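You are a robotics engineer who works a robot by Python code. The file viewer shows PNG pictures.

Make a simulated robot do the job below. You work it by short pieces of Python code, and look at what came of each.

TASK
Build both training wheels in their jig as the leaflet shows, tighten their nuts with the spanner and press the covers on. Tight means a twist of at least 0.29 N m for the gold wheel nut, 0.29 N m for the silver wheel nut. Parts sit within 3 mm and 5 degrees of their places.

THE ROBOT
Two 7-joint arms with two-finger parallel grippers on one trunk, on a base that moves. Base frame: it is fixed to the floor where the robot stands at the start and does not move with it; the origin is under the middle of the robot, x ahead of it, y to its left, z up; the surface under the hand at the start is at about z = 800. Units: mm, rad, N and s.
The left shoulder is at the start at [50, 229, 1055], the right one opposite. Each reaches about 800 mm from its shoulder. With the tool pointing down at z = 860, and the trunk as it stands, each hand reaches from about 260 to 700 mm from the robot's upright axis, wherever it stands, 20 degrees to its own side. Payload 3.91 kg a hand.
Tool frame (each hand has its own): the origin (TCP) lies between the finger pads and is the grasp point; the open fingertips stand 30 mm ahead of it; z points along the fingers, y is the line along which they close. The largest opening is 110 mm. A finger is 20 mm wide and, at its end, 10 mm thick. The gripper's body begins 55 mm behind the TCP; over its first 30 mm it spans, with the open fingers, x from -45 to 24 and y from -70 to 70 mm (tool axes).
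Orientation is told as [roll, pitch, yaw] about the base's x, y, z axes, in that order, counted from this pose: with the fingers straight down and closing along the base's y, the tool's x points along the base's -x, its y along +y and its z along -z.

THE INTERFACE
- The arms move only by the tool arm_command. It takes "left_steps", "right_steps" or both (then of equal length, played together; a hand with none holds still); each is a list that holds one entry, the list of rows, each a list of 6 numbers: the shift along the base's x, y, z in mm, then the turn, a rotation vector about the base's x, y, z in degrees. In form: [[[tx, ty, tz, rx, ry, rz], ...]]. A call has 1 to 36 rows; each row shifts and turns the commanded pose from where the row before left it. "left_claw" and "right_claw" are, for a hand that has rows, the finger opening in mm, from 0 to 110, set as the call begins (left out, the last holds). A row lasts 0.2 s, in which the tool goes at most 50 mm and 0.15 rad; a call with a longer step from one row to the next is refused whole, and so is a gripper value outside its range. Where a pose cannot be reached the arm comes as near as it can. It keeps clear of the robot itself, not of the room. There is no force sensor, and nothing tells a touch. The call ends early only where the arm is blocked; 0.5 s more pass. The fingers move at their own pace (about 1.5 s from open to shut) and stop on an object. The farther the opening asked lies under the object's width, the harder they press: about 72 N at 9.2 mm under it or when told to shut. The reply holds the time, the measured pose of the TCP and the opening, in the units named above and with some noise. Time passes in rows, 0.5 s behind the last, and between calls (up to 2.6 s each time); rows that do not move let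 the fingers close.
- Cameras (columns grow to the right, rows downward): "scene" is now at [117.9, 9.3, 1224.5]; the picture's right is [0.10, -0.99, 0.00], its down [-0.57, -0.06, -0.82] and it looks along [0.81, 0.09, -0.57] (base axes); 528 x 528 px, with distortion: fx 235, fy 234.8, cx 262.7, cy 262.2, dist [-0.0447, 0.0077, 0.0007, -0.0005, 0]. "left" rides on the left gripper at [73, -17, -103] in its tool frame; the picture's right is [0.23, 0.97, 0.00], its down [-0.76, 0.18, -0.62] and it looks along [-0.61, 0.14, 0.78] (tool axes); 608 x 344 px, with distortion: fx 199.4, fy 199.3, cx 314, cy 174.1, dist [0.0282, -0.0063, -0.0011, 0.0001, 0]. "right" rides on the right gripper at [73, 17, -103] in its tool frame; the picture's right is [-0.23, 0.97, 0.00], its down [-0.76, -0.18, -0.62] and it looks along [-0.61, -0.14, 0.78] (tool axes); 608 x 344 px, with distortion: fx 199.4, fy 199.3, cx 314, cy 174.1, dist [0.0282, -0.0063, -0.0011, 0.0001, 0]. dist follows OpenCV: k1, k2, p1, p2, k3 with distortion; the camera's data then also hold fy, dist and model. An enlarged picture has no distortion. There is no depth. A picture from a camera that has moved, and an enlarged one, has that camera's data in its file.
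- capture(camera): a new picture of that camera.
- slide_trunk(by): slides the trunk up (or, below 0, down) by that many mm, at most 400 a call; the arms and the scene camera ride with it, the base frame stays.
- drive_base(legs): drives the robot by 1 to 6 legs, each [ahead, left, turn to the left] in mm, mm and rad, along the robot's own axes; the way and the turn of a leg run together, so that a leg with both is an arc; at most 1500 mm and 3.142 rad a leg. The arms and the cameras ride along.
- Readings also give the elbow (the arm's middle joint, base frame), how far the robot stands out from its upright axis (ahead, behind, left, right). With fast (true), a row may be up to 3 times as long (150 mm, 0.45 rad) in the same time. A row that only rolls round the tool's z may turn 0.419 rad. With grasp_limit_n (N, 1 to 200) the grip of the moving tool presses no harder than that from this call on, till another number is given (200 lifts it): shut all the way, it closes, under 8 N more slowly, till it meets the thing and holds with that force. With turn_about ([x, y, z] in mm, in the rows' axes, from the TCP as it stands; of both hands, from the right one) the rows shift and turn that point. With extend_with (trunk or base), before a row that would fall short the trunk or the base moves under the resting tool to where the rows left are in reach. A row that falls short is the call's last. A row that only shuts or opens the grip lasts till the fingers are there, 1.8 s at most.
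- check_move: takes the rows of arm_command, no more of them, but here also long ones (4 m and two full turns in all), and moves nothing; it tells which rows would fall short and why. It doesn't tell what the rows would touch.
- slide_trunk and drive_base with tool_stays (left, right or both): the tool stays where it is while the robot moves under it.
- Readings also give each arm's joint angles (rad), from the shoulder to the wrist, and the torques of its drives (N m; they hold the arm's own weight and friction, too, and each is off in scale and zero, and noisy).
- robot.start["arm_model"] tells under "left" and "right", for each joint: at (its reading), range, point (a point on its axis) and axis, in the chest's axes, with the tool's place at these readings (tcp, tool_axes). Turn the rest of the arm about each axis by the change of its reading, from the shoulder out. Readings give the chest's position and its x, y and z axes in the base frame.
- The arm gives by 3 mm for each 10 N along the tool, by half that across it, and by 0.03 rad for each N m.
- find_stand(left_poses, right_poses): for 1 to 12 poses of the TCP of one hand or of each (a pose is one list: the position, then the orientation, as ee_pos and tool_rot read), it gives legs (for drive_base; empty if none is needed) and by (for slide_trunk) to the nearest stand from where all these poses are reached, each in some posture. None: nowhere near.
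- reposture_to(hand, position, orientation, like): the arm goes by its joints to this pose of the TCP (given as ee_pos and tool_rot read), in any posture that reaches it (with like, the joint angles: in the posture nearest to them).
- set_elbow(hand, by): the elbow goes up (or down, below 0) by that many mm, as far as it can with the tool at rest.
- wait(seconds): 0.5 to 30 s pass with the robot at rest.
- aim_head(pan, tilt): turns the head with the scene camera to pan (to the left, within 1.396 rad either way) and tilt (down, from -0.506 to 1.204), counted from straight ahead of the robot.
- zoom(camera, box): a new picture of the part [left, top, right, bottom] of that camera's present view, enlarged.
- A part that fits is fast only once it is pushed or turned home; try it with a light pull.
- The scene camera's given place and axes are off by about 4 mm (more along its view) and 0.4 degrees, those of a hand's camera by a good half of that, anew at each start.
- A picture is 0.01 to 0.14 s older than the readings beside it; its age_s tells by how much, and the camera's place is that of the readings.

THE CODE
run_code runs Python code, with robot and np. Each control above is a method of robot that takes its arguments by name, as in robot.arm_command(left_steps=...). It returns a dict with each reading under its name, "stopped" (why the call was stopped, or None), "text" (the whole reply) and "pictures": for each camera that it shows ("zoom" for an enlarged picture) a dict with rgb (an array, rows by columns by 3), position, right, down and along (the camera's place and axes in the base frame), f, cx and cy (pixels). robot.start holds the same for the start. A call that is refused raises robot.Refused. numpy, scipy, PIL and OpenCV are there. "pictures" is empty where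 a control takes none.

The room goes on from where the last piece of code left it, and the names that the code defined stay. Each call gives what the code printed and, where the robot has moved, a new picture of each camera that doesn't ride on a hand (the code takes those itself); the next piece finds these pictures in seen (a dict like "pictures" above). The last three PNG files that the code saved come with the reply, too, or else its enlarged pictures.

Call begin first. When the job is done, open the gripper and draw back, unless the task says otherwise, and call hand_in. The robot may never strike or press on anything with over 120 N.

Request:
begin()

```text
The code runs in /workdir/runs/start0.
time_s: 0.0
left_ee_pos: [383.0, 166.2, 1053.9]
left_tool_rot: [0.0, -0.001, 0.003]
left_gripper_width: 110.1
left_joint angles: [1.895, 0.75, -1.333, 1.902, -1.178, 1.911, -1.892]
left_joint torques: [15.78, -0.95, 5.02, -1.63, 0.11, -0.03, -0.16]
left_elbow: [278.3, 427.9, 1134.7]
right_ee_pos: [529.3, -241.4, 1105.0]
right_tool_rot: [-0.001, -0.001, 0.0]
right_gripper_width: 110.1
right_joint angles: [1.981, 0.576, -1.464, 1.129, -1.384, 2.011, -2.527]
right_joint torques: [15.9, -0.8, 5.59, -0.27, 0.02, 0.01, -0.02]
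right_elbow: [298.3, -383.8, 1166.2]
trunk travel left (down, up): [-275.0, 228.0]
robot x, y, heading: [2.1, 2.0, 0.003]
stands out: [577.0, 295.0, 491.0, 445.0]
chest position: [1.2, -0.4, 1055.9]
chest axes: [[1.0, 0.0, 0.0], [0.0, 1.0, 0.0], [0.0, 0.0, 1.0]]
head pan, tilt: [0.105, 0.611]
at 0 s; pictures: scene
```

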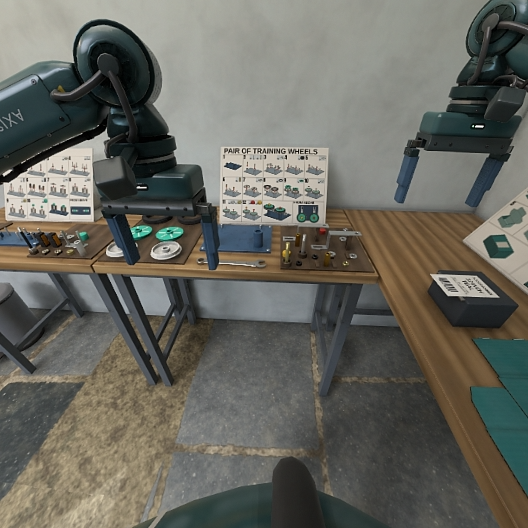

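```python
print(robot.start.keys())
print(robot.start['text'])
print(robot.start['arm_model'])
r=robot.zoom(camera='scene', box=[215,140,335,230])
print(r['text'])
r=robot.zoom(camera='scene', box=[185,205,385,285])
r=robot.zoom(camera='scene', box=[85,200,225,285])
```

```text
dict_keys(['stopped', 'text', 'time_s', 'left_ee_pos', 'left_tool_rot', 'left_gripper_width', 'left_joint angles', 'left_joint torques', 'left_elbow', 'right_ee_pos', 'right_tool_rot', 'right_gripper_width', 'right_joint angles', 'right_joint torques', 'right_elbow', 'trunk travel left (down, up)', 'robot x, y, heading', 'stands out', 'chest position', 'chest axes', 'head pan, tilt', 'pictures', 'arm_model'])
time_s: 0.0
left_ee_pos: [383.0, 166.2, 1053.9]
left_tool_rot: [0.0, -0.001, 0.003]
left_gripper_width: 110.1
left_joint angles: [1.895, 0.75, -1.333, 1.902, -1.178, 1.911, -1.892]
left_joint torques: [15.78, -0.95, 5.02, -1.63, 0.11, -0.03, -0.16]
left_elbow: [278.3, 427.9, 1134.7]
right_ee_pos: [529.3, -241.4, 1105.0]
right_tool_rot: [-0.001, -0.001, 0.0]
right_gripper_width: 110.1
right_joint angles: [1.981, 0.576, -1.464, 1.129, -1.384, 2.011, -2.527]
right_joint torques: [15.9, -0.8, 5.59, -0.27, 0.02, 0.01, -0.02]
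right_elbow: [298.3, -383.8, 1166.2]
trunk travel left (down, up): [-275.0, 228.0]
robot x, y, heading: [2.1, 2.0, 0.003]
stands out: [577.0, 295.0, 491.0, 445.0]
chest position: [1.2, -0.4, 1055.9]
chest axes: [[1.0, 0.0, 0.0], [0.0, 1.0, 0.0], [0.0, 0.0, 1.0]]
head pan, tilt: [0.105, 0.611]
{'left': {'at': [1.8949, 0.75102, -1.33308, 1.90293, -1.1781, 1.91131, -1.89124], 'range': [[-1.15192, 2.96706], [-0.40143, 2.56563], [-2.56563, 2.56563], [0.03491, 2.51327], [-2.86234, 2.86234], [-2.00713, 2.00713], [-3.00197, 3.00197]], 'point': [[50.0, 164.6, 0.0], [50.0, 229.0, 0.0], [114.4, 292.5, 21.7], [275.9, 426.3, 80.9], [321.2, 348.7, 120.2], [381.8, 166.3, 188.5], [381.9, 166.3, 133.5]], 'axis': [[0.0, -1.0, 0.0], [-0.3185, 0.0, 0.9479], [-0.693, -0.6823, -0.2328], [0.4618, -0.1721, -0.8701], [-0.2974, 0.8941, -0.3347], [0.9487, 0.3161, 0.0013], [-0.0015, 0.0004, 1.0]], 'slides': [False, False, False, False, False, False, False], 'tcp': [382.1, 166.3, -1.5], 'tool_axes': [[-1.0, -0.0011, -0.0015], [-0.0011, 1.0, -0.0004], [0.0015, -0.0004, -1.0]]}, 'right': {'at': [1.98043, 0.57561, -1.46485, 1.1287, -1.38405, 2.00992, -2.52811], 'range': [[-1.15192, 2.96706], [-0.40143, 2.56563], [-2.56563, 2.56563], [0.03491, 2.51327], [-2.86234, 2.86234], [-2.00713, 2.00713], [-3.00197, 3.00197]], 'point': [[50.0, -164.6, 0.0], [50.0, -229.0, 0.0], [121.6, -279.6, 31.1], [297.6, -381.0, 109.8], [378.7, -348.0, 154.0], [529.6, -241.7, 240.8], [529.7, -241.7, 185.8]], 'axis': [[0.0, -1.0, 0.0], [0.3982, 0.0, -0.9173], [0.7695, -0.5443, 0.3341], [-0.4488, -0.0888, 0.8892], [0.7399, 0.5211, 0.4255], [-0.5757, 0.8176, -0.0001], [0.0003, 0.0001, -1.0]], 'slides': [False, False, False, False, False, False, False], 'tcp': [529.7, -241.7, 50.8], 'tool_axes': [[-1.0, 0.0, -0.0003], [0.0, 1.0, 0.0001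], [0.0003, 0.0001, -1.0]]}}
4.33 times; it has an f, cx and cy of its own
at 0 s; pictures: 002_zoom.png, 003_zoom.png, 004_zoom.png
```

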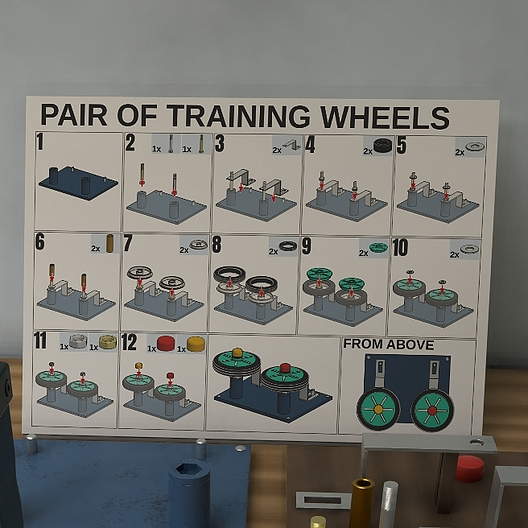

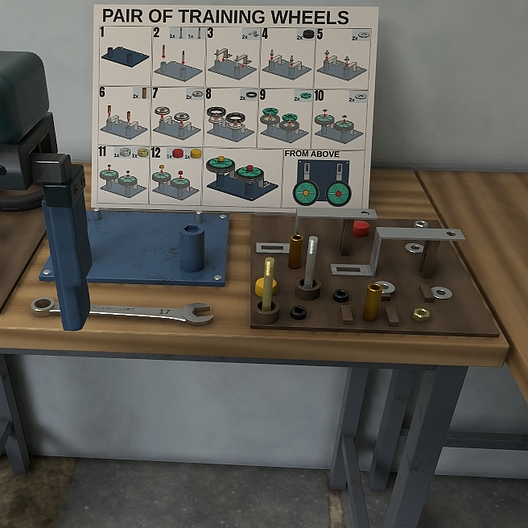

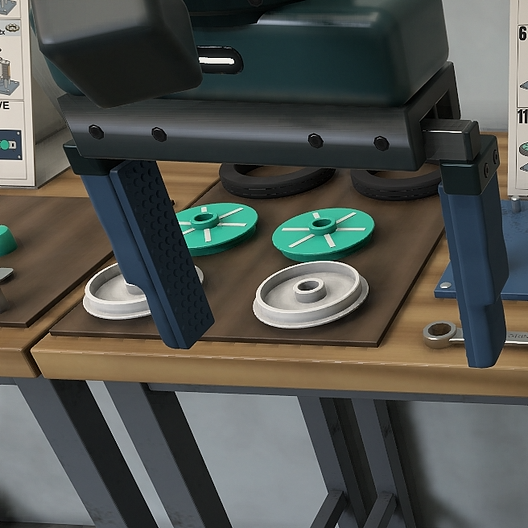

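```python
import numpy as np, cv2
from PIL import Image
from scipy.spatial.transform import Rotation as Rot
np.set_printoptions(precision=3, suppress=True, linewidth=160)
p=robot.start['pictures']['scene']
print({k:v for k,v in p.items() if k!='rgb'})
def ray(p,u,v):
    fx=p['f']; fy=p.get('fy',fx)
    K=np.array([[fx,0,p['cx']],[0,fy,p['cy']],[0,0,1.]])
    d=p.get('dist',None)
    if d is not None and np.any(np.array(d)!=0):
        xy=cv2.undistortPointsIter(np.array([[[u,v]]],float),K,np.array(d,float),None,None,(cv2.TERM_CRITERIA_COUNT|cv2.TERM_CRITERIA_EPS,50,1e-9))[0,0]
    else: xy=np.array([(u-p['cx'])/fx,(v-p['cy'])/fy])
    r=np.array(p['right'])*xy[0]+np.array(p['down'])*xy[1]+np.array(p['along'])
    return np.array(p['position'],float), r/np.linalg.norm(r)
def onz(p,u,v,z):
    o,r=ray(p,u,v); return o+r*(z-o[2])/r[2]
def proj(p,X):
    X=np.atleast_2d(np.array(X,float))-np.array(p['position'])
    c=np.stack([X@np.array(p['right']),X@np.array(p['down']),X@np.array(p['along'])],1)
    fx=p['f']; fy=p.get('fy',fx)
    K=np.array([[fx,0,p['cx']],[0,fy,p['cy']],[0,0,1.]])
    d=p.get('dist',None)
    d=np.zeros(5) if d is None else np.array(d,float)
    return cv2.projectPoints(c,np.zeros(3),np.zeros(3),K,d)[0][:,0,:]
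for n,uv in dict(tabL=(94,264),tabR=(377,277),jigFR=(270,252),jigFL=(200,251),span=(235,264),trayFL=(280,269),trayFR=(373,271),trayBR=(353,228),leaf=(326,226),leafL=(222,224),rtab=(470,420),rtab2=(400,320),ltrayFL=(98,262),ltrayFR=(185,264)).items():
    print(n,onz(p,*uv,800))
r=robot.zoom(camera='scene', box=[218,165,282,229])
print({k:v for k,v in r['pictures']['zoom'].items() if k!='rgb'})
r=robot.zoom(camera='scene', box=[268,165,332,229])
```

```text
{'position': array([ 117.9,    9.3, 1224.5]), 'right': array([ 0.104, -0.995,  0.   ]), 'down': array([-0.57 , -0.06 , -0.819]), 'along': array([ 0.815,  0.085, -0.574]), 'f': 235.0, 'cx': 262.7, 'cy': 262.2, 'fy': 234.8, 'dist': array([-0.045,  0.008,  0.001, -0.001,  0.   ]), 'model': 'radial', 'age_s': 0.118}
tabL [655.695 605.281 800.   ]
tabR [ 680.825 -267.506  800.   ]
jigFR [782.949  54.114 800.   ]
jigFL [764.841 290.652 800.   ]
span [702.237 157.149 800.   ]
trayFL [690.67   16.499 800.   ]
trayFR [ 709.624 -263.831  800.   ]
trayBR [ 997.402 -263.799  800.   ]
leaf [1003.163 -156.969  800.   ]
leafL [976.578 267.461 800.   ]
rtab [ 305.973 -314.623  800.   ]
rtab2 [ 517.997 -275.054  800.   ]
ltrayFL [667.438 599.754 800.   ]
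ltrayFR [685.991 313.118 800.   ]
{'position': array([ 117.9,    9.3, 1224.5]), 'right': array([ 0.104, -0.995,  0.   ]), 'down': array([-0.57 , -0.06 , -0.819]), 'along': array([ 0.815,  0.085, -0.574]), 'f': 1907.8, 'cx': 368.1, 'cy': 797.9, 'age_s': 0.118}
at 0 s; pictures: 005_zoom.png, 006_zoom.png
```

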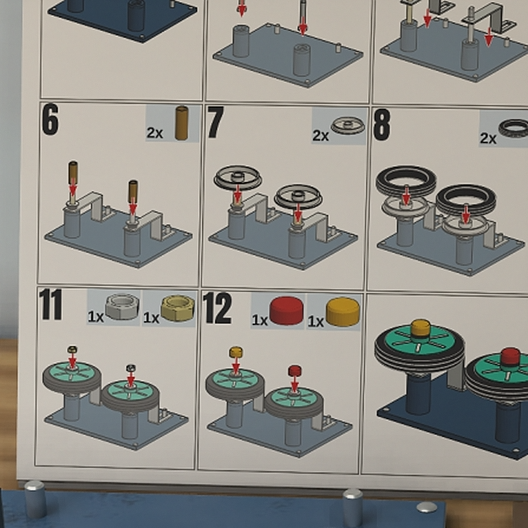

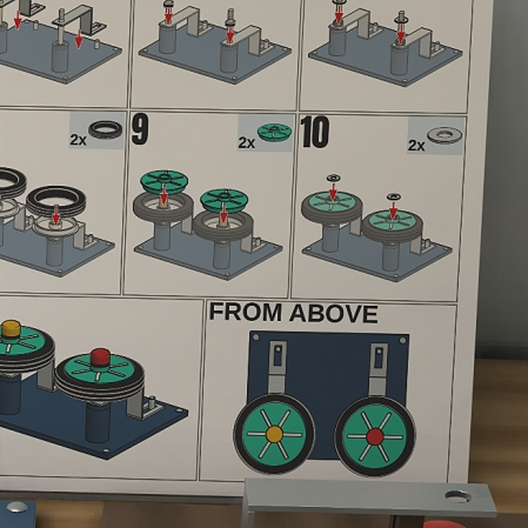

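```python
r=robot.arm_command(left_steps=[[[0,25,8,0,0,0]]*6], right_steps=[[[-20,-8,0,0,0,0]]*6])
r=robot.drive_base(legs=[[0,130,0],[280,0,0]])
print(r['text'])
r=robot.aim_head(pan=0,tilt=0.6)
print(r['text'])
```

```text
time_s: 5.3
left_ee_pos: [660.0, 445.9, 1102.4]
left_tool_rot: [-0.001, -0.002, 0.001]
left_gripper_width: 110.1
left_joint angles: [2.295, 1.077, -1.707, 1.775, -1.114, 1.986, -2.37]
left_joint torques: [12.68, -3.58, 4.49, -1.52, 0.09, -0.02, -0.14]
left_elbow: [451.7, 622.8, 1159.8]
right_ee_pos: [689.0, -159.8, 1105.2]
right_tool_rot: [-0.001, -0.001, 0.001]
right_gripper_width: 110.1
right_joint angles: [2.299, 0.955, -1.761, 1.681, -1.1, 1.925, -2.37]
right_joint torques: [11.6, -3.07, 6.02, -1.68, 0.06, 0.0, -0.06]
right_elbow: [477.1, -342.4, 1181.1]
trunk travel left (down, up): [-276.0, 227.0]
robot x, y, heading: [278.2, 129.2, -0.0]
stands out: [458.0, 295.0, 557.0, 537.0]
chest position: [278.8, 129.4, 1055.5]
chest axes: [[1.0, 0.0009, -0.0002], [-0.0009, 1.0, 0.0], [0.0002, 0.0, 1.0]]
head pan, tilt: [0.105, 0.611]
time_s: 6.4
left_ee_pos: [660.3, 446.0, 1102.5]
left_tool_rot: [-0.001, -0.002, 0.001]
left_gripper_width: 110.1
left_joint angles: [2.295, 1.077, -1.707, 1.775, -1.114, 1.986, -2.37]
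left_joint torques: [12.87, -3.6, 4.72, -1.69, 0.12, -0.01, -0.19]
left_elbow: [456.4, 621.9, 1163.0]
right_ee_pos: [689.4, -159.9, 1105.3]
right_tool_rot: [-0.001, -0.001, 0.0]
right_gripper_width: 110.1
right_joint angles: [2.299, 0.955, -1.761, 1.681, -1.1, 1.925, -2.37]
right_joint torques: [11.21, -3.58, 5.92, -1.73, 0.05, 0.04, -0.08]
right_elbow: [479.0, -338.6, 1183.1]
trunk travel left (down, up): [-276.0, 227.0]
robot x, y, heading: [282.6, 131.1, -0.002]
stands out: [458.0, 295.0, 557.0, 537.0]
chest position: [279.2, 129.4, 1055.5]
chest axes: [[1.0, 0.0009, 0.0], [-0.0009, 1.0, 0.0], [0.0, 0.0, 1.0]]
head pan, tilt: [0.002, 0.6]
at 6 s; pictures: scene
```

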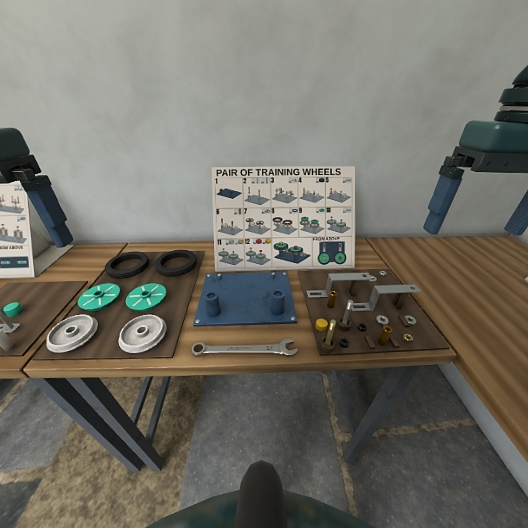

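```python
def zoom(cam,box,name=None):
    r=robot.zoom(camera=cam,box=[int(round(b)) for b in box])
    p=r['pictures']['zoom']
    if name: Image.fromarray(p['rgb']).save(name+'.png')
    return p
def mosaic(ps,name,cols=2):
    ims=[p['rgb'] if isinstance(p,dict) else p for p in ps]
    h=max(i.shape[0] for i in ims); w=max(i.shape[1] for i in ims)
    rows=(len(ims)+cols-1)//cols
    M=np.zeros((rows*h,cols*w,3),np.uint8)
    for k,i in enumerate(ims):
        M[(k//cols)*h:(k//cols)*h+i.shape[0],(k%cols)*w:(k%cols)*w+i.shape[1]]=i[:,:,:3]
    Image.fromarray(M).save(name+'.png')
ps=[zoom('scene',[240,174,302,236]),zoom('scene',[296,174,358,236]),zoom('scene',[212,206,276,270]),zoom('scene',[270,200,350,272])]
mosaic(ps,'leaf')
```

```text
at 6 s; pictures: leaf.png
```

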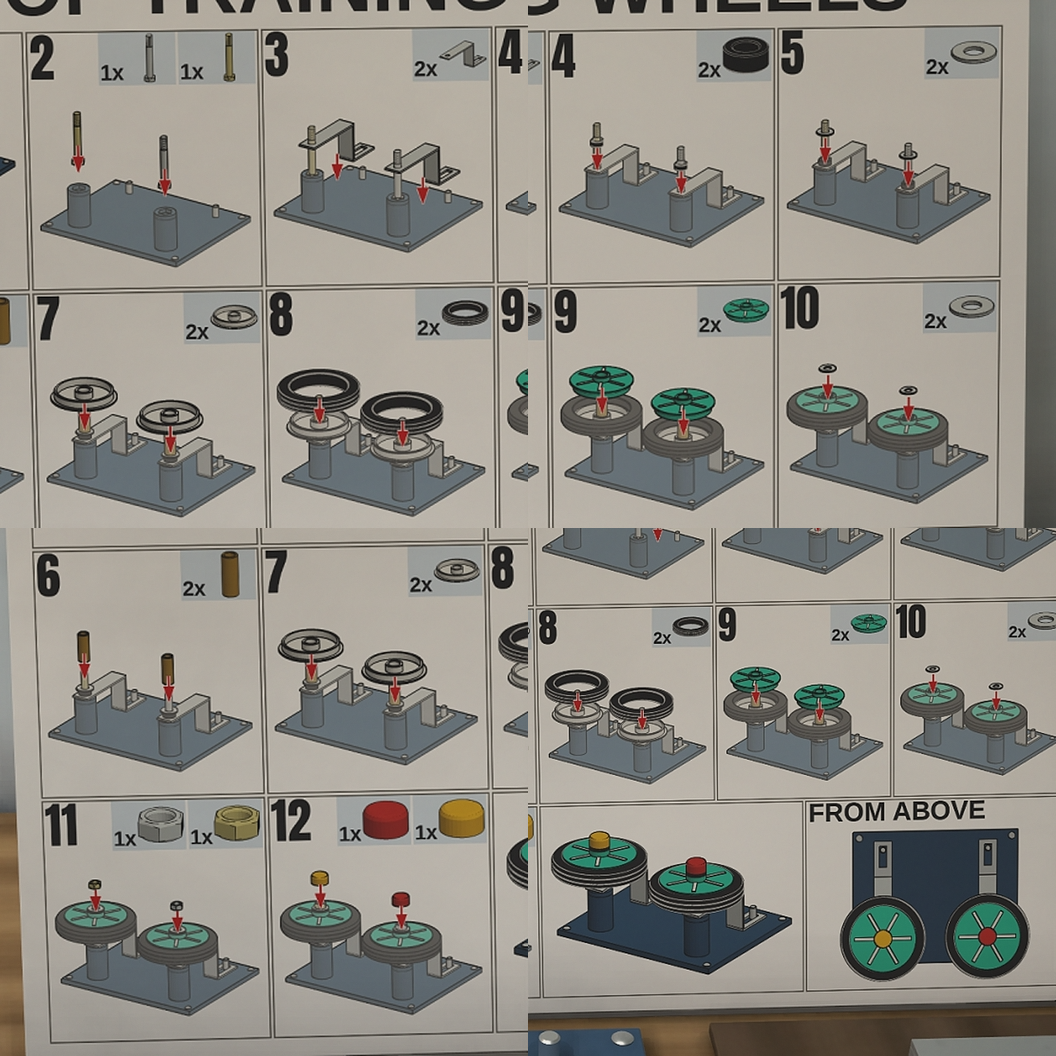

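```python
ps=[zoom('scene',[295,262,385,352]),zoom('scene',[355,265,450,360]),zoom('scene',[185,255,305,375]),zoom('scene',[40,225,205,390])]
mosaic(ps,'parts')
```

```text
at 6 s; pictures: parts.png
```

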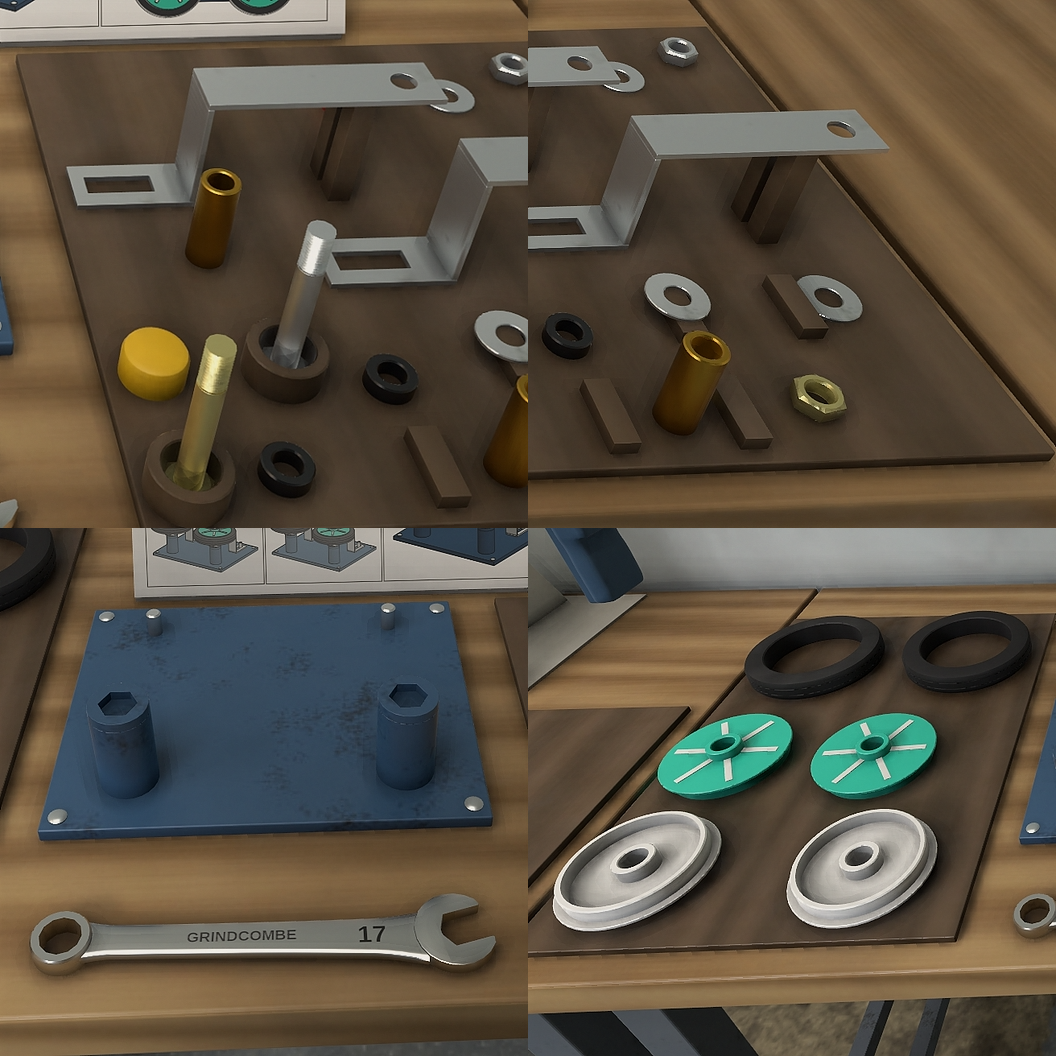

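```python
R0=np.array([[-1,0,0],[0,1,0],[0,0,-1.]])
def rpy2R(rpy): return Rot.from_euler('xyz',rpy).as_matrix()@R0
def R2rpy(R): return Rot.from_matrix(R@R0.T).as_euler('xyz')
def RR(yaw=0,pitch=0,roll=0): return rpy2R(np.radians([roll,pitch,yaw]))
ST={}
def upd(r):
    for k,v in r.items():
        if k not in('pictures','text'): ST[k]=v
    return r
def pose(h,r=None):
    r=r or ST
    return np.array(r[h+'_ee_pos'],float), rpy2R(r[h+'_tool_rot'])
def show(h):
    p,R=pose(h); print(h,p,np.degrees(R2rpy(R)),'w',ST[h+'_gripper_width'],'q',np.round(ST[h+'_joint angles'],2),'t',ST['time_s'])
r=robot.capture(camera='right')
print(r.keys()); print(r['text'])
print({k:v for k,v in r['pictures']['right'].items() if k!='rgb'})
upd(robot.wait(seconds=0.5))
CMD={h:pose(h) for h in('left','right')}
def rows_to(p0,Ra,p1,Rb,step=40,astep=7.5,n=None):
    d=np.array(p1,float)-p0; rv=Rot.from_matrix(Rb@Ra.T).as_rotvec(degrees=True)
    if n is None: n=int(max(1,np.ceil(np.linalg.norm(d)/step),np.ceil(np.linalg.norm(rv)/astep)))
    return [list(map(float,np.r_[d,rv]/n))]*n
def send(h,rows,claw=None,**kw):
    r=None
    for i in range(0,len(rows),36):
        a={h+'_steps':[rows[i:i+36]]}
        if claw is not None: a[h+'_claw']=float(claw)
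        r=upd(robot.arm_command(**a,**kw))
        if r['stopped']:
            print('STOPPED',r['stopped']); CMD[h]=pose(h); return r
        p,R=CMD[h]
        for w in rows[i:i+36]:
            p=p+np.array(w[:3]); R=Rot.from_rotvec(w[3:],degrees=True).as_matrix()@R
        CMD[h]=(p,R)
    return r
def goto(h,p=None,R=None,claw=None,step=40,astep=7.5,**kw):
    p0,Ra=CMD[h]
    p=p0 if p is None else np.array(p,float); R=Ra if R is None else R
    return send(h,rows_to(p0,Ra,p,R,step,astep),claw,**kw)
def cap(cam,name=None):
    r=robot.capture(camera=cam); p=r['pictures'][cam]
    if name: Image.fromarray(p['rgb']).save(name+'.png')
    return p
r=goto('right',[720,-130,1000],RR(0))
print(r['text'])
p=cap('right','r0')
```

```text
dict_keys(['stopped', 'text', 'taken', 'pictures'])
taken
{'position': array([ 616.4, -141.6, 1208.1]), 'right': array([ 0.226,  0.974, -0.001]), 'down': array([ 0.761, -0.176,  0.624]), 'along': array([ 0.608, -0.142, -0.781]), 'f': 199.4, 'cx': 314.0, 'cy': 174.1, 'fy': 199.3, 'dist': array([ 0.028, -0.006, -0.001,  0.   ,  0.   ]), 'model': 'radial', 'age_s': 0.114}
time_s: 7.9
left_ee_pos: [660.3, 446.0, 1102.6]
left_tool_rot: [-0.001, -0.002, 0.001]
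left_gripper_width: 110.1
left_joint angles: [2.297, 1.077, -1.705, 1.773, -1.114, 1.986, -2.37]
left_joint torques: [12.42, -3.8, 4.76, -1.57, 0.08, 0.0, -0.13]
left_elbow: [454.5, 620.9, 1161.7]
right_ee_pos: [719.5, -128.9, 1000.4]
right_tool_rot: [-0.002, 0.001, 0.001]
right_gripper_width: 110.1
right_joint angles: [2.107, 0.93, -1.834, 1.789, -1.227, 1.674, -2.309]
right_joint torques: [12.86, -1.51, 6.72, -1.1, 0.01, -0.07, -0.07]
right_elbow: [503.6, -334.1, 1154.3]
right joints allow a turn about the tool's z of: [5.411, -0.698]
trunk travel left (down, up): [-276.0, 227.0]
robot x, y, heading: [282.6, 131.1, -0.002]
stands out: [487.0, 295.0, 557.0, 534.0]
chest position: [279.1, 129.4, 1055.2]
chest axes: [[1.0, 0.0008, 0.0001], [-0.0008, 1.0, 0.0], [-0.0001, 0.0, 1.0]]
head pan, tilt: [0.002, 0.6]
at 8 s; pictures: scene, r0.png
```

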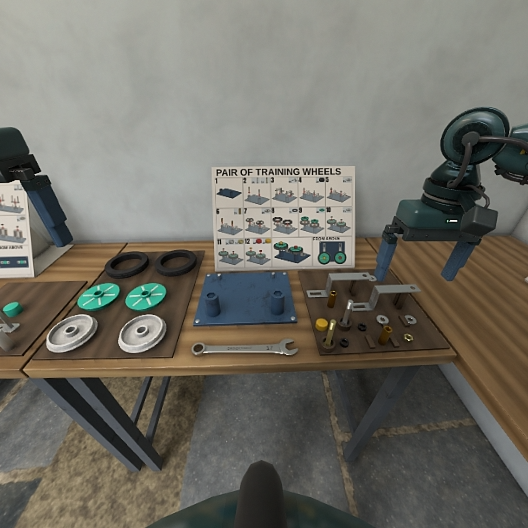

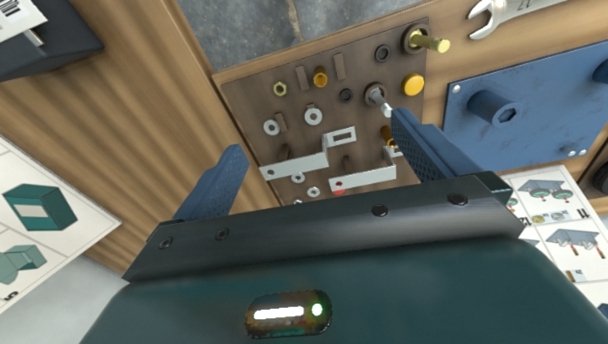

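```python
ps=[zoom('right',[250,40,360,150]),zoom('right',[340,15,460,135]),zoom('right',[245,120,345,220]),zoom('right',[320,105,420,205])]
print([p['rgb'].shape for p in ps])
print({k:v for k,v in ps[0].items() if k!='rgb'})
mosaic(ps,'parts')
```

```text
[(346, 608, 3), (346, 608, 3), (346, 608, 3), (346, 608, 3)]
{'position': array([ 646.2, -109.8, 1103.1]), 'right': array([ 0.227,  0.974, -0.002]), 'down': array([ 0.762, -0.177,  0.623]), 'along': array([ 0.607, -0.143, -0.782]), 'f': 635.9, 'cx': 332.5, 'cy': 422.1, 'age_s': 0.105}
at 8 s; pictures: parts.png
```

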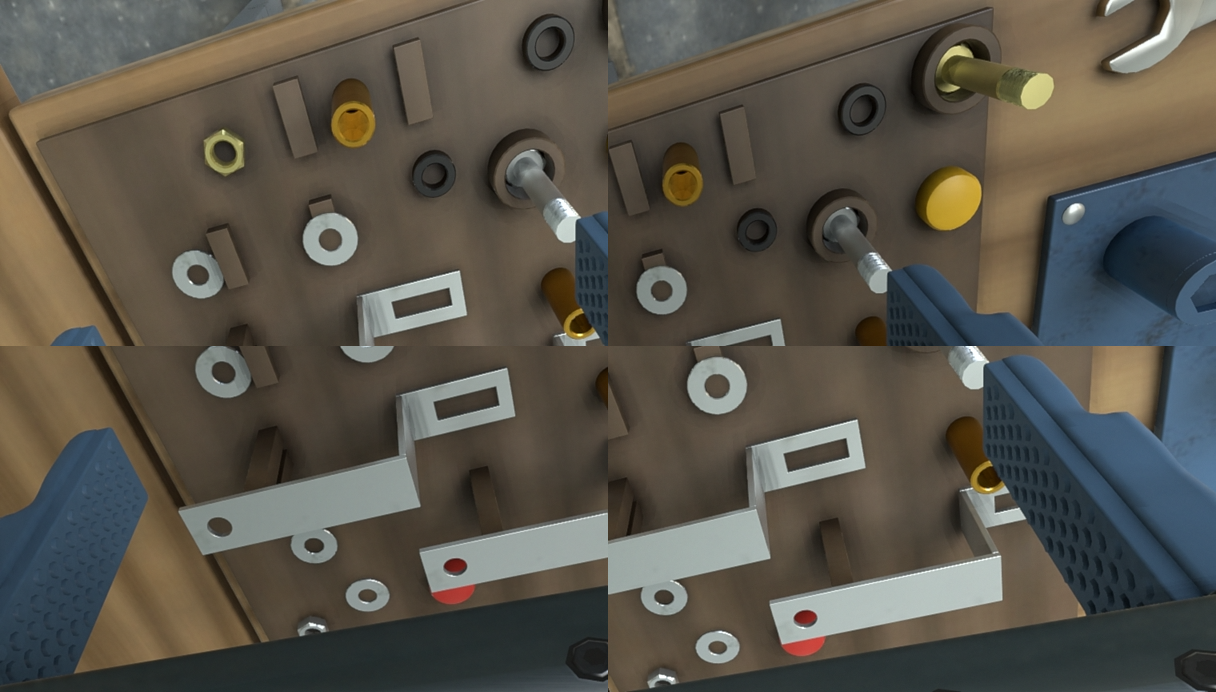

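```python
r=upd(robot.aim_head(pan=0,tilt=1.2))
p=cap('scene','s0')
print({k:v for k,v in p.items() if k!='rgb'})
```

```text
{'position': array([ 365.2,  130.1, 1180.7]), 'right': array([ 0.002, -1.   ,  0.   ]), 'down': array([-0.932, -0.002, -0.363]), 'along': array([ 0.363,  0.001, -0.932]), 'f': 235.0, 'cx': 262.7, 'cy': 262.2, 'fy': 234.8, 'dist': array([-0.045,  0.008,  0.001, -0.001,  0.   ]), 'model': 'radial', 'age_s': 0.113}
at 9 s; pictures: scene, s0.png
```

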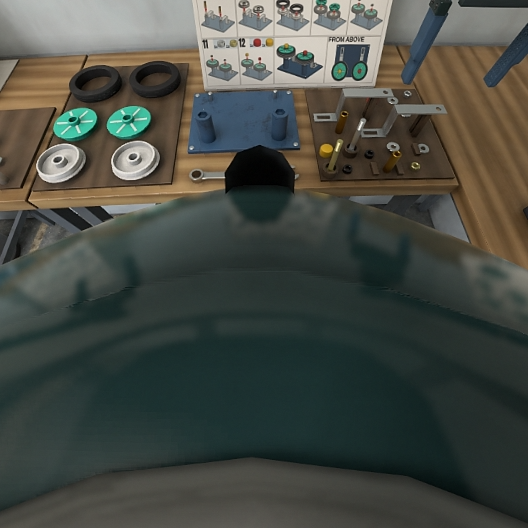

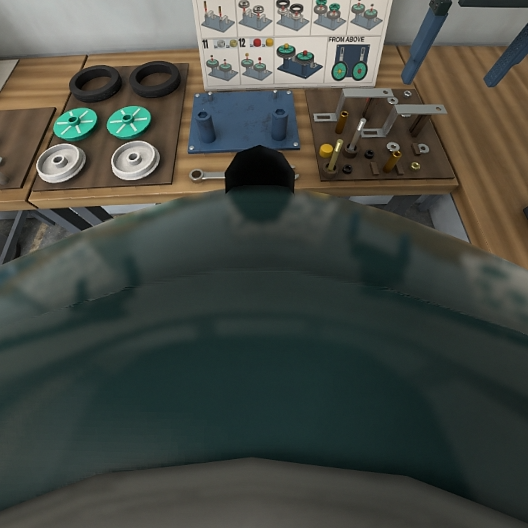

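```python
r=upd(robot.aim_head(pan=0,tilt=0.75))
r=goto('right',[640,-60,1020],RR(0,45))
show('right')
p=cap('right','r0')
```

```text
right [ 640.8  -59.8 1020.9] [-0.229 44.977 -0.   ] w 110.1 q [ 2.04  0.65 -1.92  1.58 -0.58  2.01 -2.16] t 12.4
at 12 s; pictures: scene, r0.png
```

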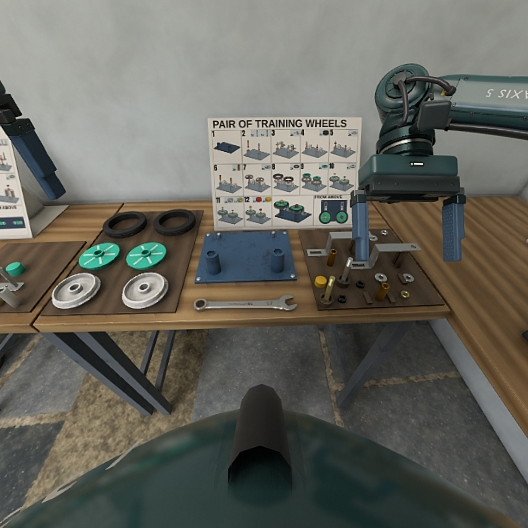

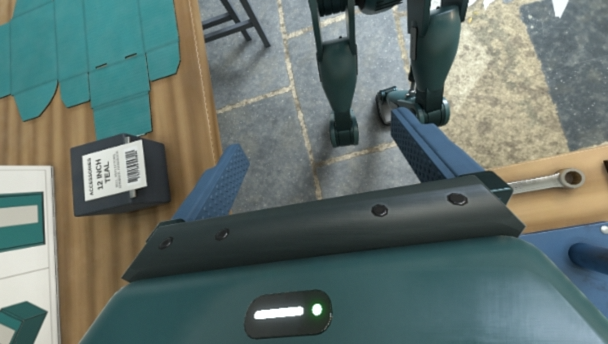

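```python
r=goto('right',[640,-100,1030],RR(0,0))
r=upd(robot.drive_base(legs=[[105,0,0]]))
r=upd(robot.wait(seconds=1))
print(r['text'])
CMD={h:pose(h) for h in('left','right')}
def chk(h,p,R):
    p0,Ra=CMD[h]
    rows=rows_to(p0,Ra,p,R,60,15)
    return robot.check_move(**{h+'_steps':[rows]})['text']
for pp,yy in [([960,-210,835],0),([815,255,930],0),([815,255,930],-90),([720,-200,835],-90),([815,85,930],-180)]:
    print(pp,yy,chk('right',pp,RR(yy+0.01)))
```

```text
time_s: 16.7
left_ee_pos: [765.8, 446.9, 1102.7]
left_tool_rot: [-0.001, -0.002, 0.001]
left_gripper_width: 110.1
left_joint angles: [2.293, 1.079, -1.707, 1.777, -1.115, 1.983, -2.368]
left_joint torques: [12.51, -3.71, 4.8, -1.67, 0.1, -0.01, -0.17]
left_elbow: [557.4, 624.5, 1162.3]
right_ee_pos: [745.1, -98.5, 1030.1]
right_tool_rot: [0.002, 0.003, 0.002]
right_gripper_width: 110.1
right_joint angles: [2.297, 0.981, -1.859, 2.049, -1.073, 1.681, -2.105]
right_joint torques: [10.17, -2.57, 5.79, -1.88, 0.04, 0.01, -0.05]
right_elbow: [580.6, -344.6, 1179.1]
trunk travel left (down, up): [-277.0, 226.0]
robot x, y, heading: [385.0, 132.0, -0.001]
stands out: [430.0, 295.0, 558.0, 542.0]
chest position: [383.0, 129.6, 1056.3]
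chest axes: [[1.0, 0.0009, 0.0], [-0.0009, 1.0, 0.0], [0.0, 0.0, 1.0]]
head pan, tilt: [0.002, 0.75]
[960, -210, 835] 0 every row is in reach
[815, 255, 930] 0 every row is in reach
[815, 255, 930] -90 every row is in reach
[720, -200, 835] -90 every row is in reach
[815, 85, 930] -180 right hand would fall short: row 5, 6, 7, 8, 9, 10, 11, 12 (row 5: joint 6, 7 at its end (1 is at the shoulder); short by 8.0 mm and 0.122 rad; another posture of the arm reaches the last pose; with extend_with the robot looks for a place from which the rows are in reach)
at 17 s; pictures: scene
```

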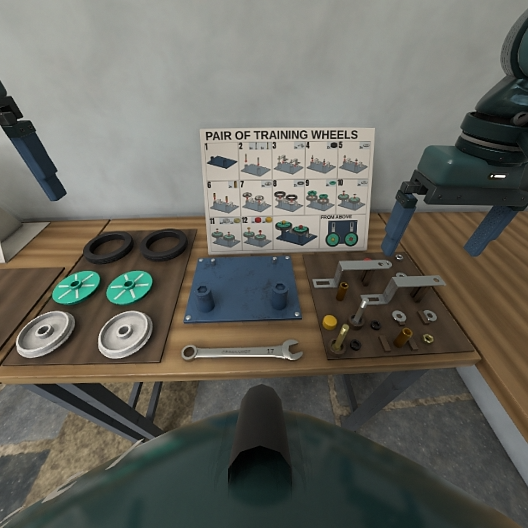

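```python
import time
def camR(p): return np.stack([p['right'],p['down'],p['along']],1).astype(float)
t=time.time()
for i in range(5):
    p=zoom('right',[215,40,415,154])
    print(p['position'].tolist(),p['right'].tolist(),p['along'].tolist(),p['f'],p['cx'],p['cy'])
print(time.time()-t)
for i in range(5):
    t=time.time()
    r=upd(robot.wait(seconds=0.5)); 
    pp,R=pose('right'); p=cap('right')
    print(r['right_ee_pos'],r['right_tool_rot'],R.T@(p['position']-pp),r['time_s'],time.time()-t)
print(R.T@camR(p))
print(p['dist'].tolist())
```

```text
[670.8, -80.9, 1133.9] [0.2257, 0.9742, 0.0013] [0.6069, -0.1396, -0.7825] 610.5 300.9 405.8
[670.8, -80.9, 1133.9] [0.2257, 0.9742, 0.0013] [0.6069, -0.1396, -0.7825] 610.5 300.9 405.8
[670.8, -80.9, 1133.9] [0.2257, 0.9742, 0.0013] [0.6069, -0.1396, -0.7825] 610.5 300.9 405.8
[670.8, -80.9, 1133.9] [0.2257, 0.9742, 0.0013] [0.6069, -0.1396, -0.7825] 610.5 300.9 405.8
[670.8, -80.9, 1133.9] [0.2257, 0.9742, 0.0013] [0.6069, -0.1396, -0.7825] 610.5 300.9 405.8
9.480964183807373
[745.1, -98.5, 1030.0] [0.002, 0.003, 0.002] [  74.576   17.956 -103.641] 17.2 1.654188632965088
[745.1, -98.5, 1030.1] [0.002, 0.003, 0.002] [  74.576   17.956 -103.541] 17.7 2.2104268074035645
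[745.1, -98.5, 1030.0] [0.002, 0.003, 0.002] [  74.576   18.056 -103.641] 18.2 2.2365989685058594
[745.1, -98.5, 1030.1] [0.002, 0.003, 0.002] [  74.576   18.056 -103.541] 18.7 2.439070463180542
[745.1, -98.5, 1030.1] [0.002, 0.003, 0.002] [  74.576   17.956 -103.541] 19.2 2.2291605472564697
[[-0.228 -0.76  -0.609]
 [ 0.974 -0.178 -0.142]
 [ 0.    -0.625  0.78 ]]
[0.0282, -0.0063, -0.0011, 0.0001, 0.0]
at 19 s; pictures: scene, 046_zoom.png, 047_zoom.png, 048_zoom.png
```

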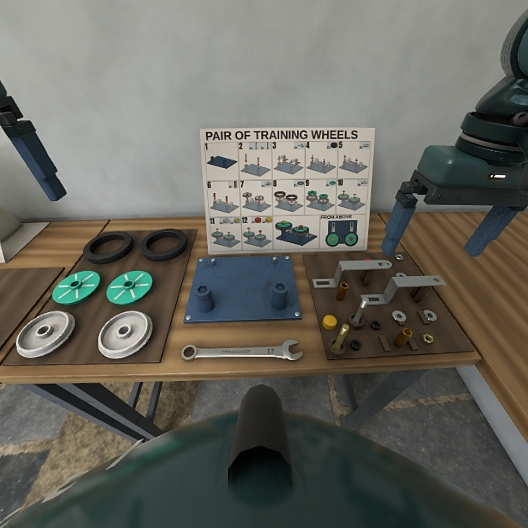

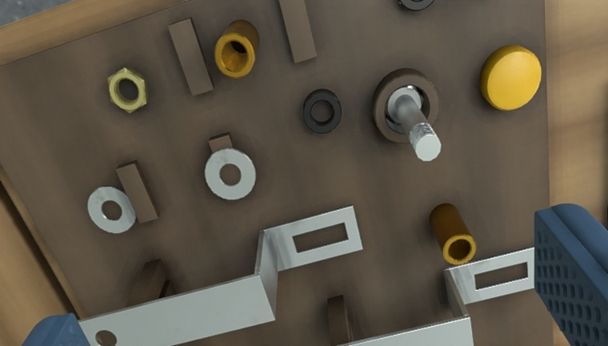

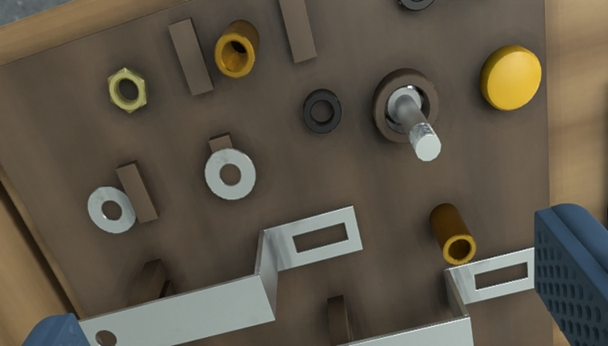

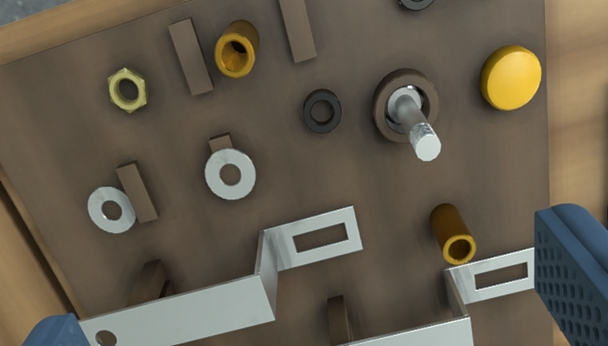

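```python
import pickle,os
def view(h,box,name=None):
    p=zoom(h,box,name); p=dict(p)
    if h in('left','right'):
        p['ee']=pose(h); p['q']=list(ST[h+'_joint angles']); p['w']=ST[h+'_gripper_width']
    p['cam']=h
    return p
def safe_goto(h,p,R,**kw):
    p0,Ra=CMD[h]
    rows=rows_to(p0,Ra,p,R,60,8)
    t=robot.check_move(**{h+'_steps':[rows[:36]]})['text']
    if 'every row is in reach' not in t:
        print('NO',p,t); return None
    return goto(h,p,R,**kw)
CAL={'right':[],'left':[]}
def lookpose(h,tgt,R,dist):
    c=np.array([73,17 if h=='right' else -17,-103.])
    d=np.array([-0.42,-0.09 if h=='right' else 0.09,0.90]); d/=np.linalg.norm(d)
    return np.array(tgt)-R@(c+d*dist)
tgt=[830,110,800]
for (yy,pt,rl,ds) in [(0,0,0,290),(25,0,0,300),(0,20,0,290),(0,-15,0,330),(-30,0,20,300),(-45,0,0,290),(-45,15,-20,320),(-90,0,0,290),(-90,20,0,290),(-90,0,20,300),(-130,0,0,290),(-130,15,10,330),(-170,0,0,300)]:
    R=RR(yy,pt,rl); pp=lookpose('right',tgt,R,ds)
    if pp[2]<950: print('low',pp); continue
    if safe_goto('right',pp,R) is None: continue
    upd(robot.wait(seconds=0.5))
    v=view('right',[170,0,470,170]); CAL['right'].append(v)
    e,Re=v['ee']
    print(yy,pt,rl,pp,'err',e-pp,'cam in tool',Re.T@(v['position']-e),np.degrees(Rot.from_matrix(Re.T@camR(v)).as_rotvec()))
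mosaic(CAL['right'],'cal',3)
```

```text
0 0 0 [780.864 119.172 958.721] err [-0.864 -0.772  0.479] cam in tool [  73.474   19.054 -103.642] [-27.401 -34.696  98.717]
25 0 0 [777.393  96.585 967.746] err [-0.493  0.215  0.554] cam in tool [  73.645   17.309 -103.015] [-27.426 -34.658  98.656]
0 20 0 [838.113 119.172 965.954] err [-2.113  1.028  0.946] cam in tool [  71.997   17.377 -102.563] [-27.298 -34.487  98.736]
0 -15 0 [715.842 122.782 971.104] err [-1.742  0.418  0.596] cam in tool [  72.449   17.803 -102.527] [-27.267 -34.399  98.702]
-30 0 20 [759.847  95.187 961.075] err [-0.647 -0.387  0.125] cam in tool [  74.584   17.169 -103.02 ] [-27.386 -34.5    98.753]
-45 0 0 [801.741 151.23  958.721] err [-1.841  0.37  -0.821] cam in tool [  73.415   17.626 -102.612] [-27.287 -34.546  98.783]
-45 15 -20 [871.845 173.809 980.704] err [-1.345 -0.909  0.496] cam in tool [  73.063   16.794 -102.642] [-27.473 -34.491  98.745]
-90 0 0 [839.172 159.136 958.721] err [-1.772  0.064  0.179] cam in tool [  72.83    17.797 -104.301] [-27.376 -34.553  98.929]
-90 20 0 [839.172 101.887 965.954] err [-1.472 -0.787  0.246] cam in tool [  74.819   17.862 -102.093] [-27.415 -34.396  98.898]
-90 0 20 [782.095 163.348 961.075] err [-2.595  0.852  0.625] cam in tool [  72.649   18.377 -103.598] [-27.215 -34.486  98.723]
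-130 0 0 [868.61  141.745 958.721] err [-2.01  -0.445 -0.621] cam in tool [  74.137   15.792 -103.482] [-27.323 -34.48   98.673]
-130 15 10 [ 822.407  133.998 1004.544] err [-1.707  1.202  0.656] cam in tool [  72.528   17.415 -101.759] [-27.317 -34.423  98.703]
-170 0 0 [884.287 109.342 967.746] err [-2.087  0.458  0.254] cam in tool [  73.083   17.622 -102.967] [-27.385 -34.611  98.735]
at 44 s; pictures: scene, cal.png
```

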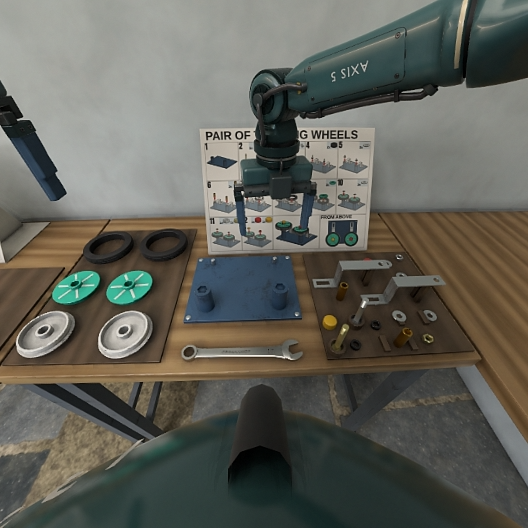

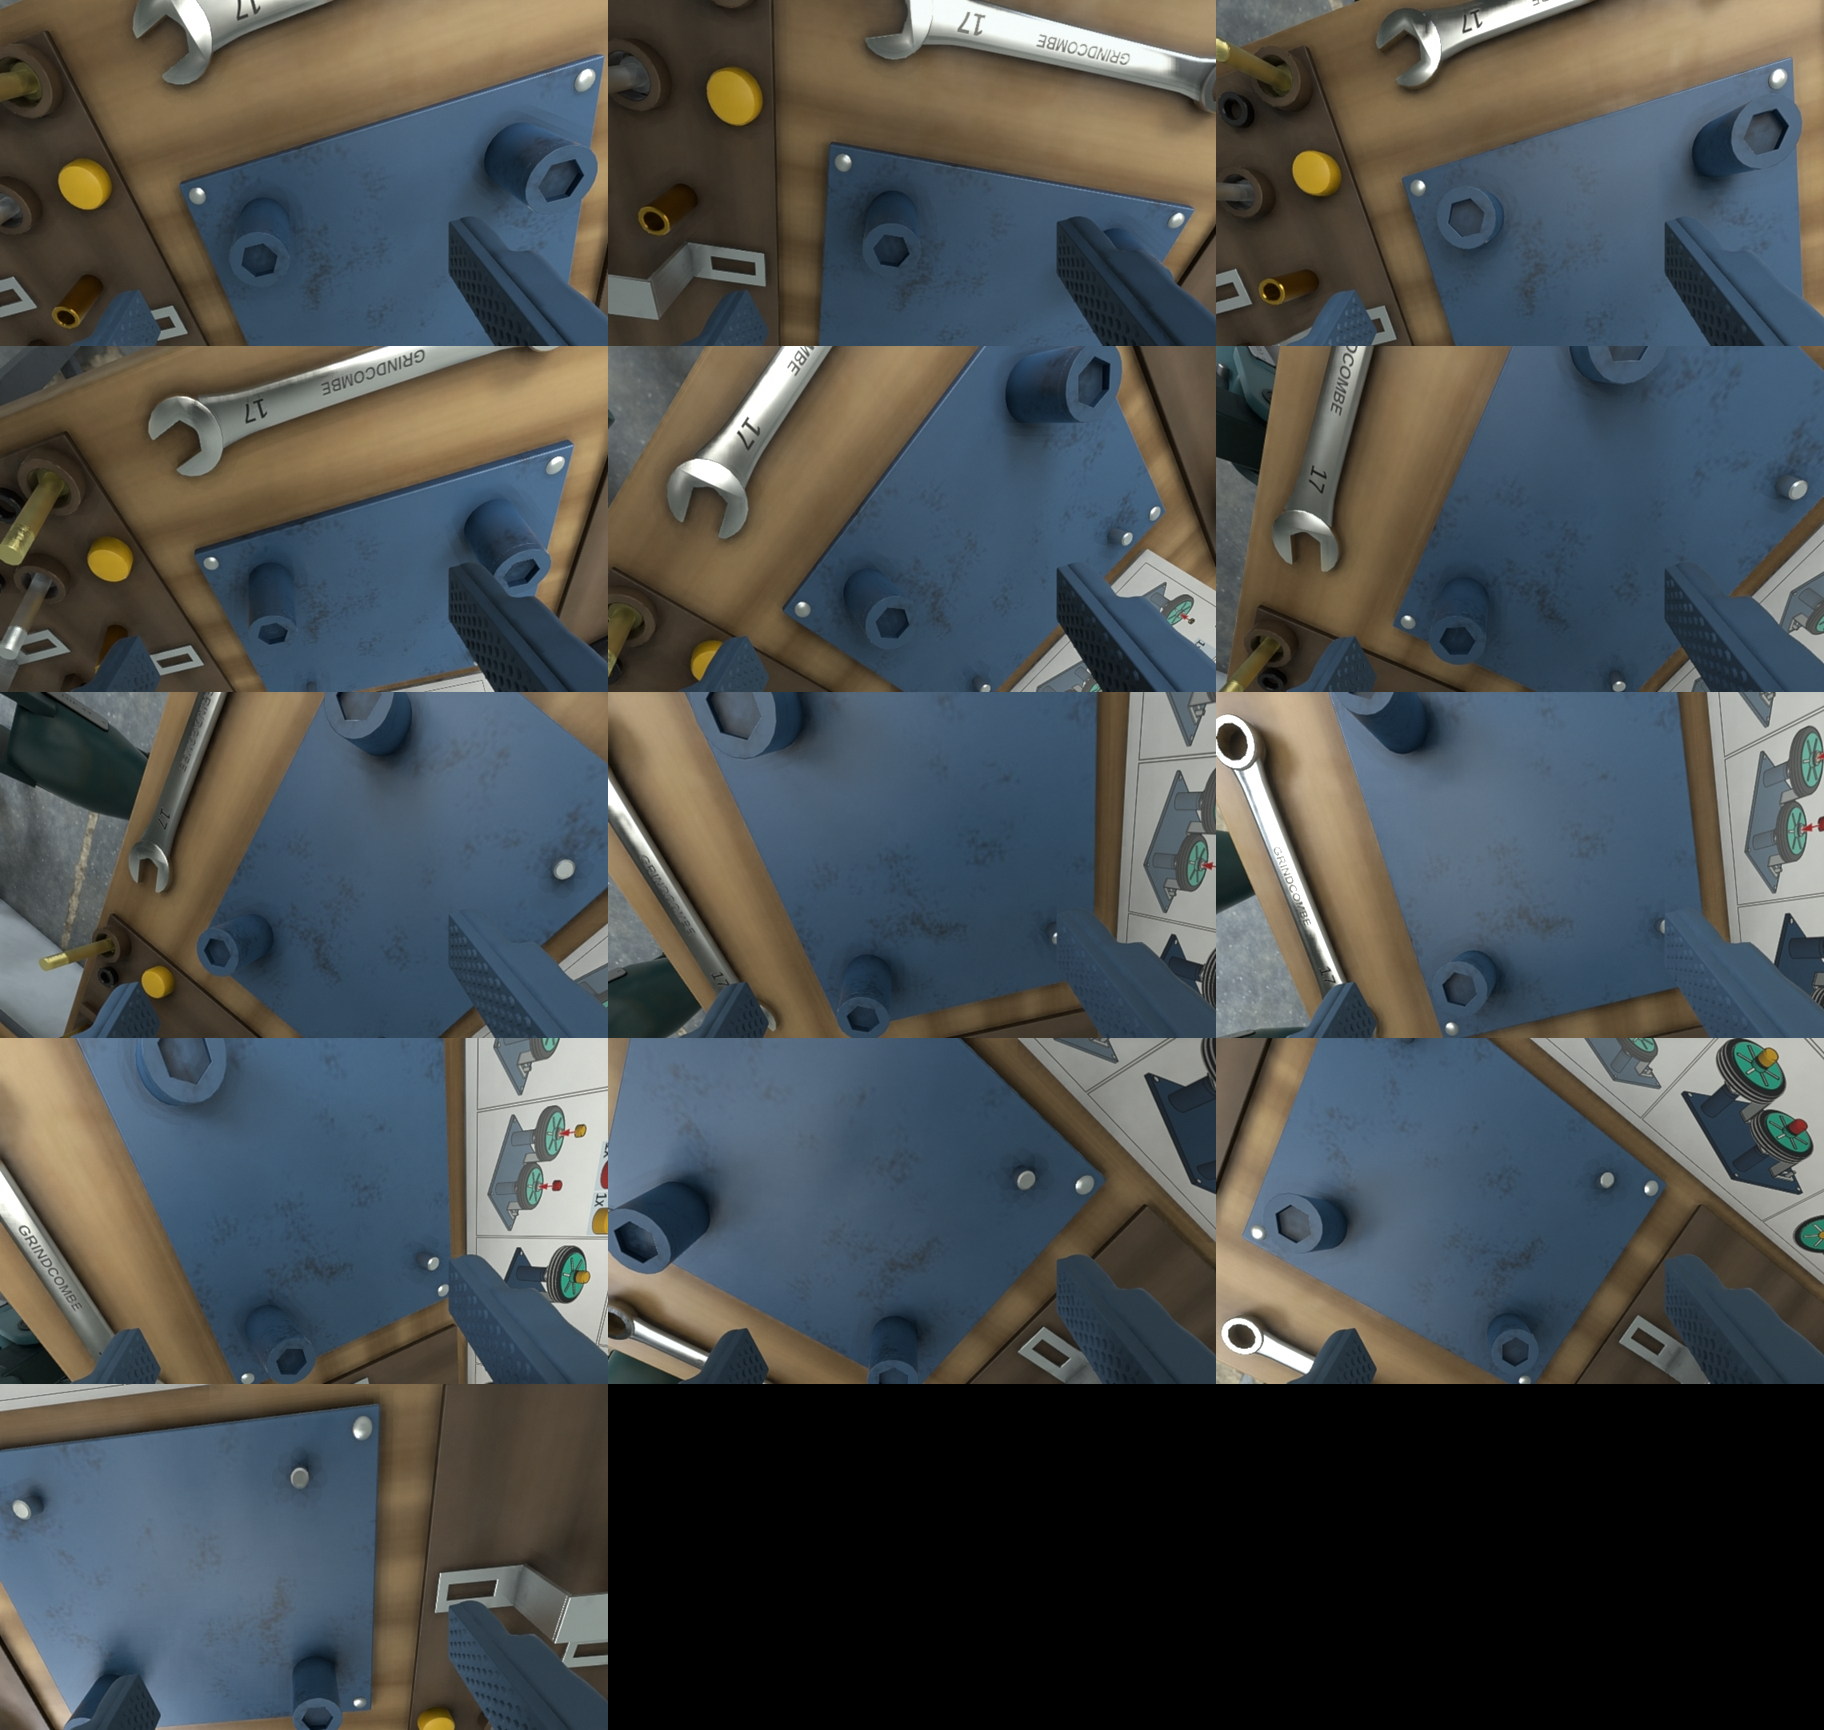

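```python
from scipy.optimize import least_squares
def projp(p,X,C=None,Rc=None):
    C=np.array(p['position']) if C is None else C; Rc=camR(p) if Rc is None else Rc
    c=(np.atleast_2d(X)-C)@Rc
    return np.stack([p['f']*c[:,0]/c[:,2]+p['cx'],p['f']*c[:,1]/c[:,2]+p['cy']],1)
def ortho(p,x0,x1,y0,y1,z,res,C=None,Rc=None):
    # top view: up=+x, left=+y
    xs=np.arange(x1,x0,-res); ys=np.arange(y1,y0,-res)
    Y,X=np.meshgrid(ys,xs); P=np.stack([X.ravel(),Y.ravel(),np.full(X.size,z)],1)
    uv=projp(p,P,C,Rc).reshape(X.shape+(2,)).astype(np.float32)
    im=cv2.remap(p['rgb'],uv[...,0],uv[...,1],cv2.INTER_CUBIC,borderValue=0)
    return im,uv
ims=[ortho(v,760,980,40,300,806,0.5)[0] for v in CAL['right']]
mosaic(ims,'cal',4)
```

```text
at 44 s; pictures: none, as the robot has not moved
```

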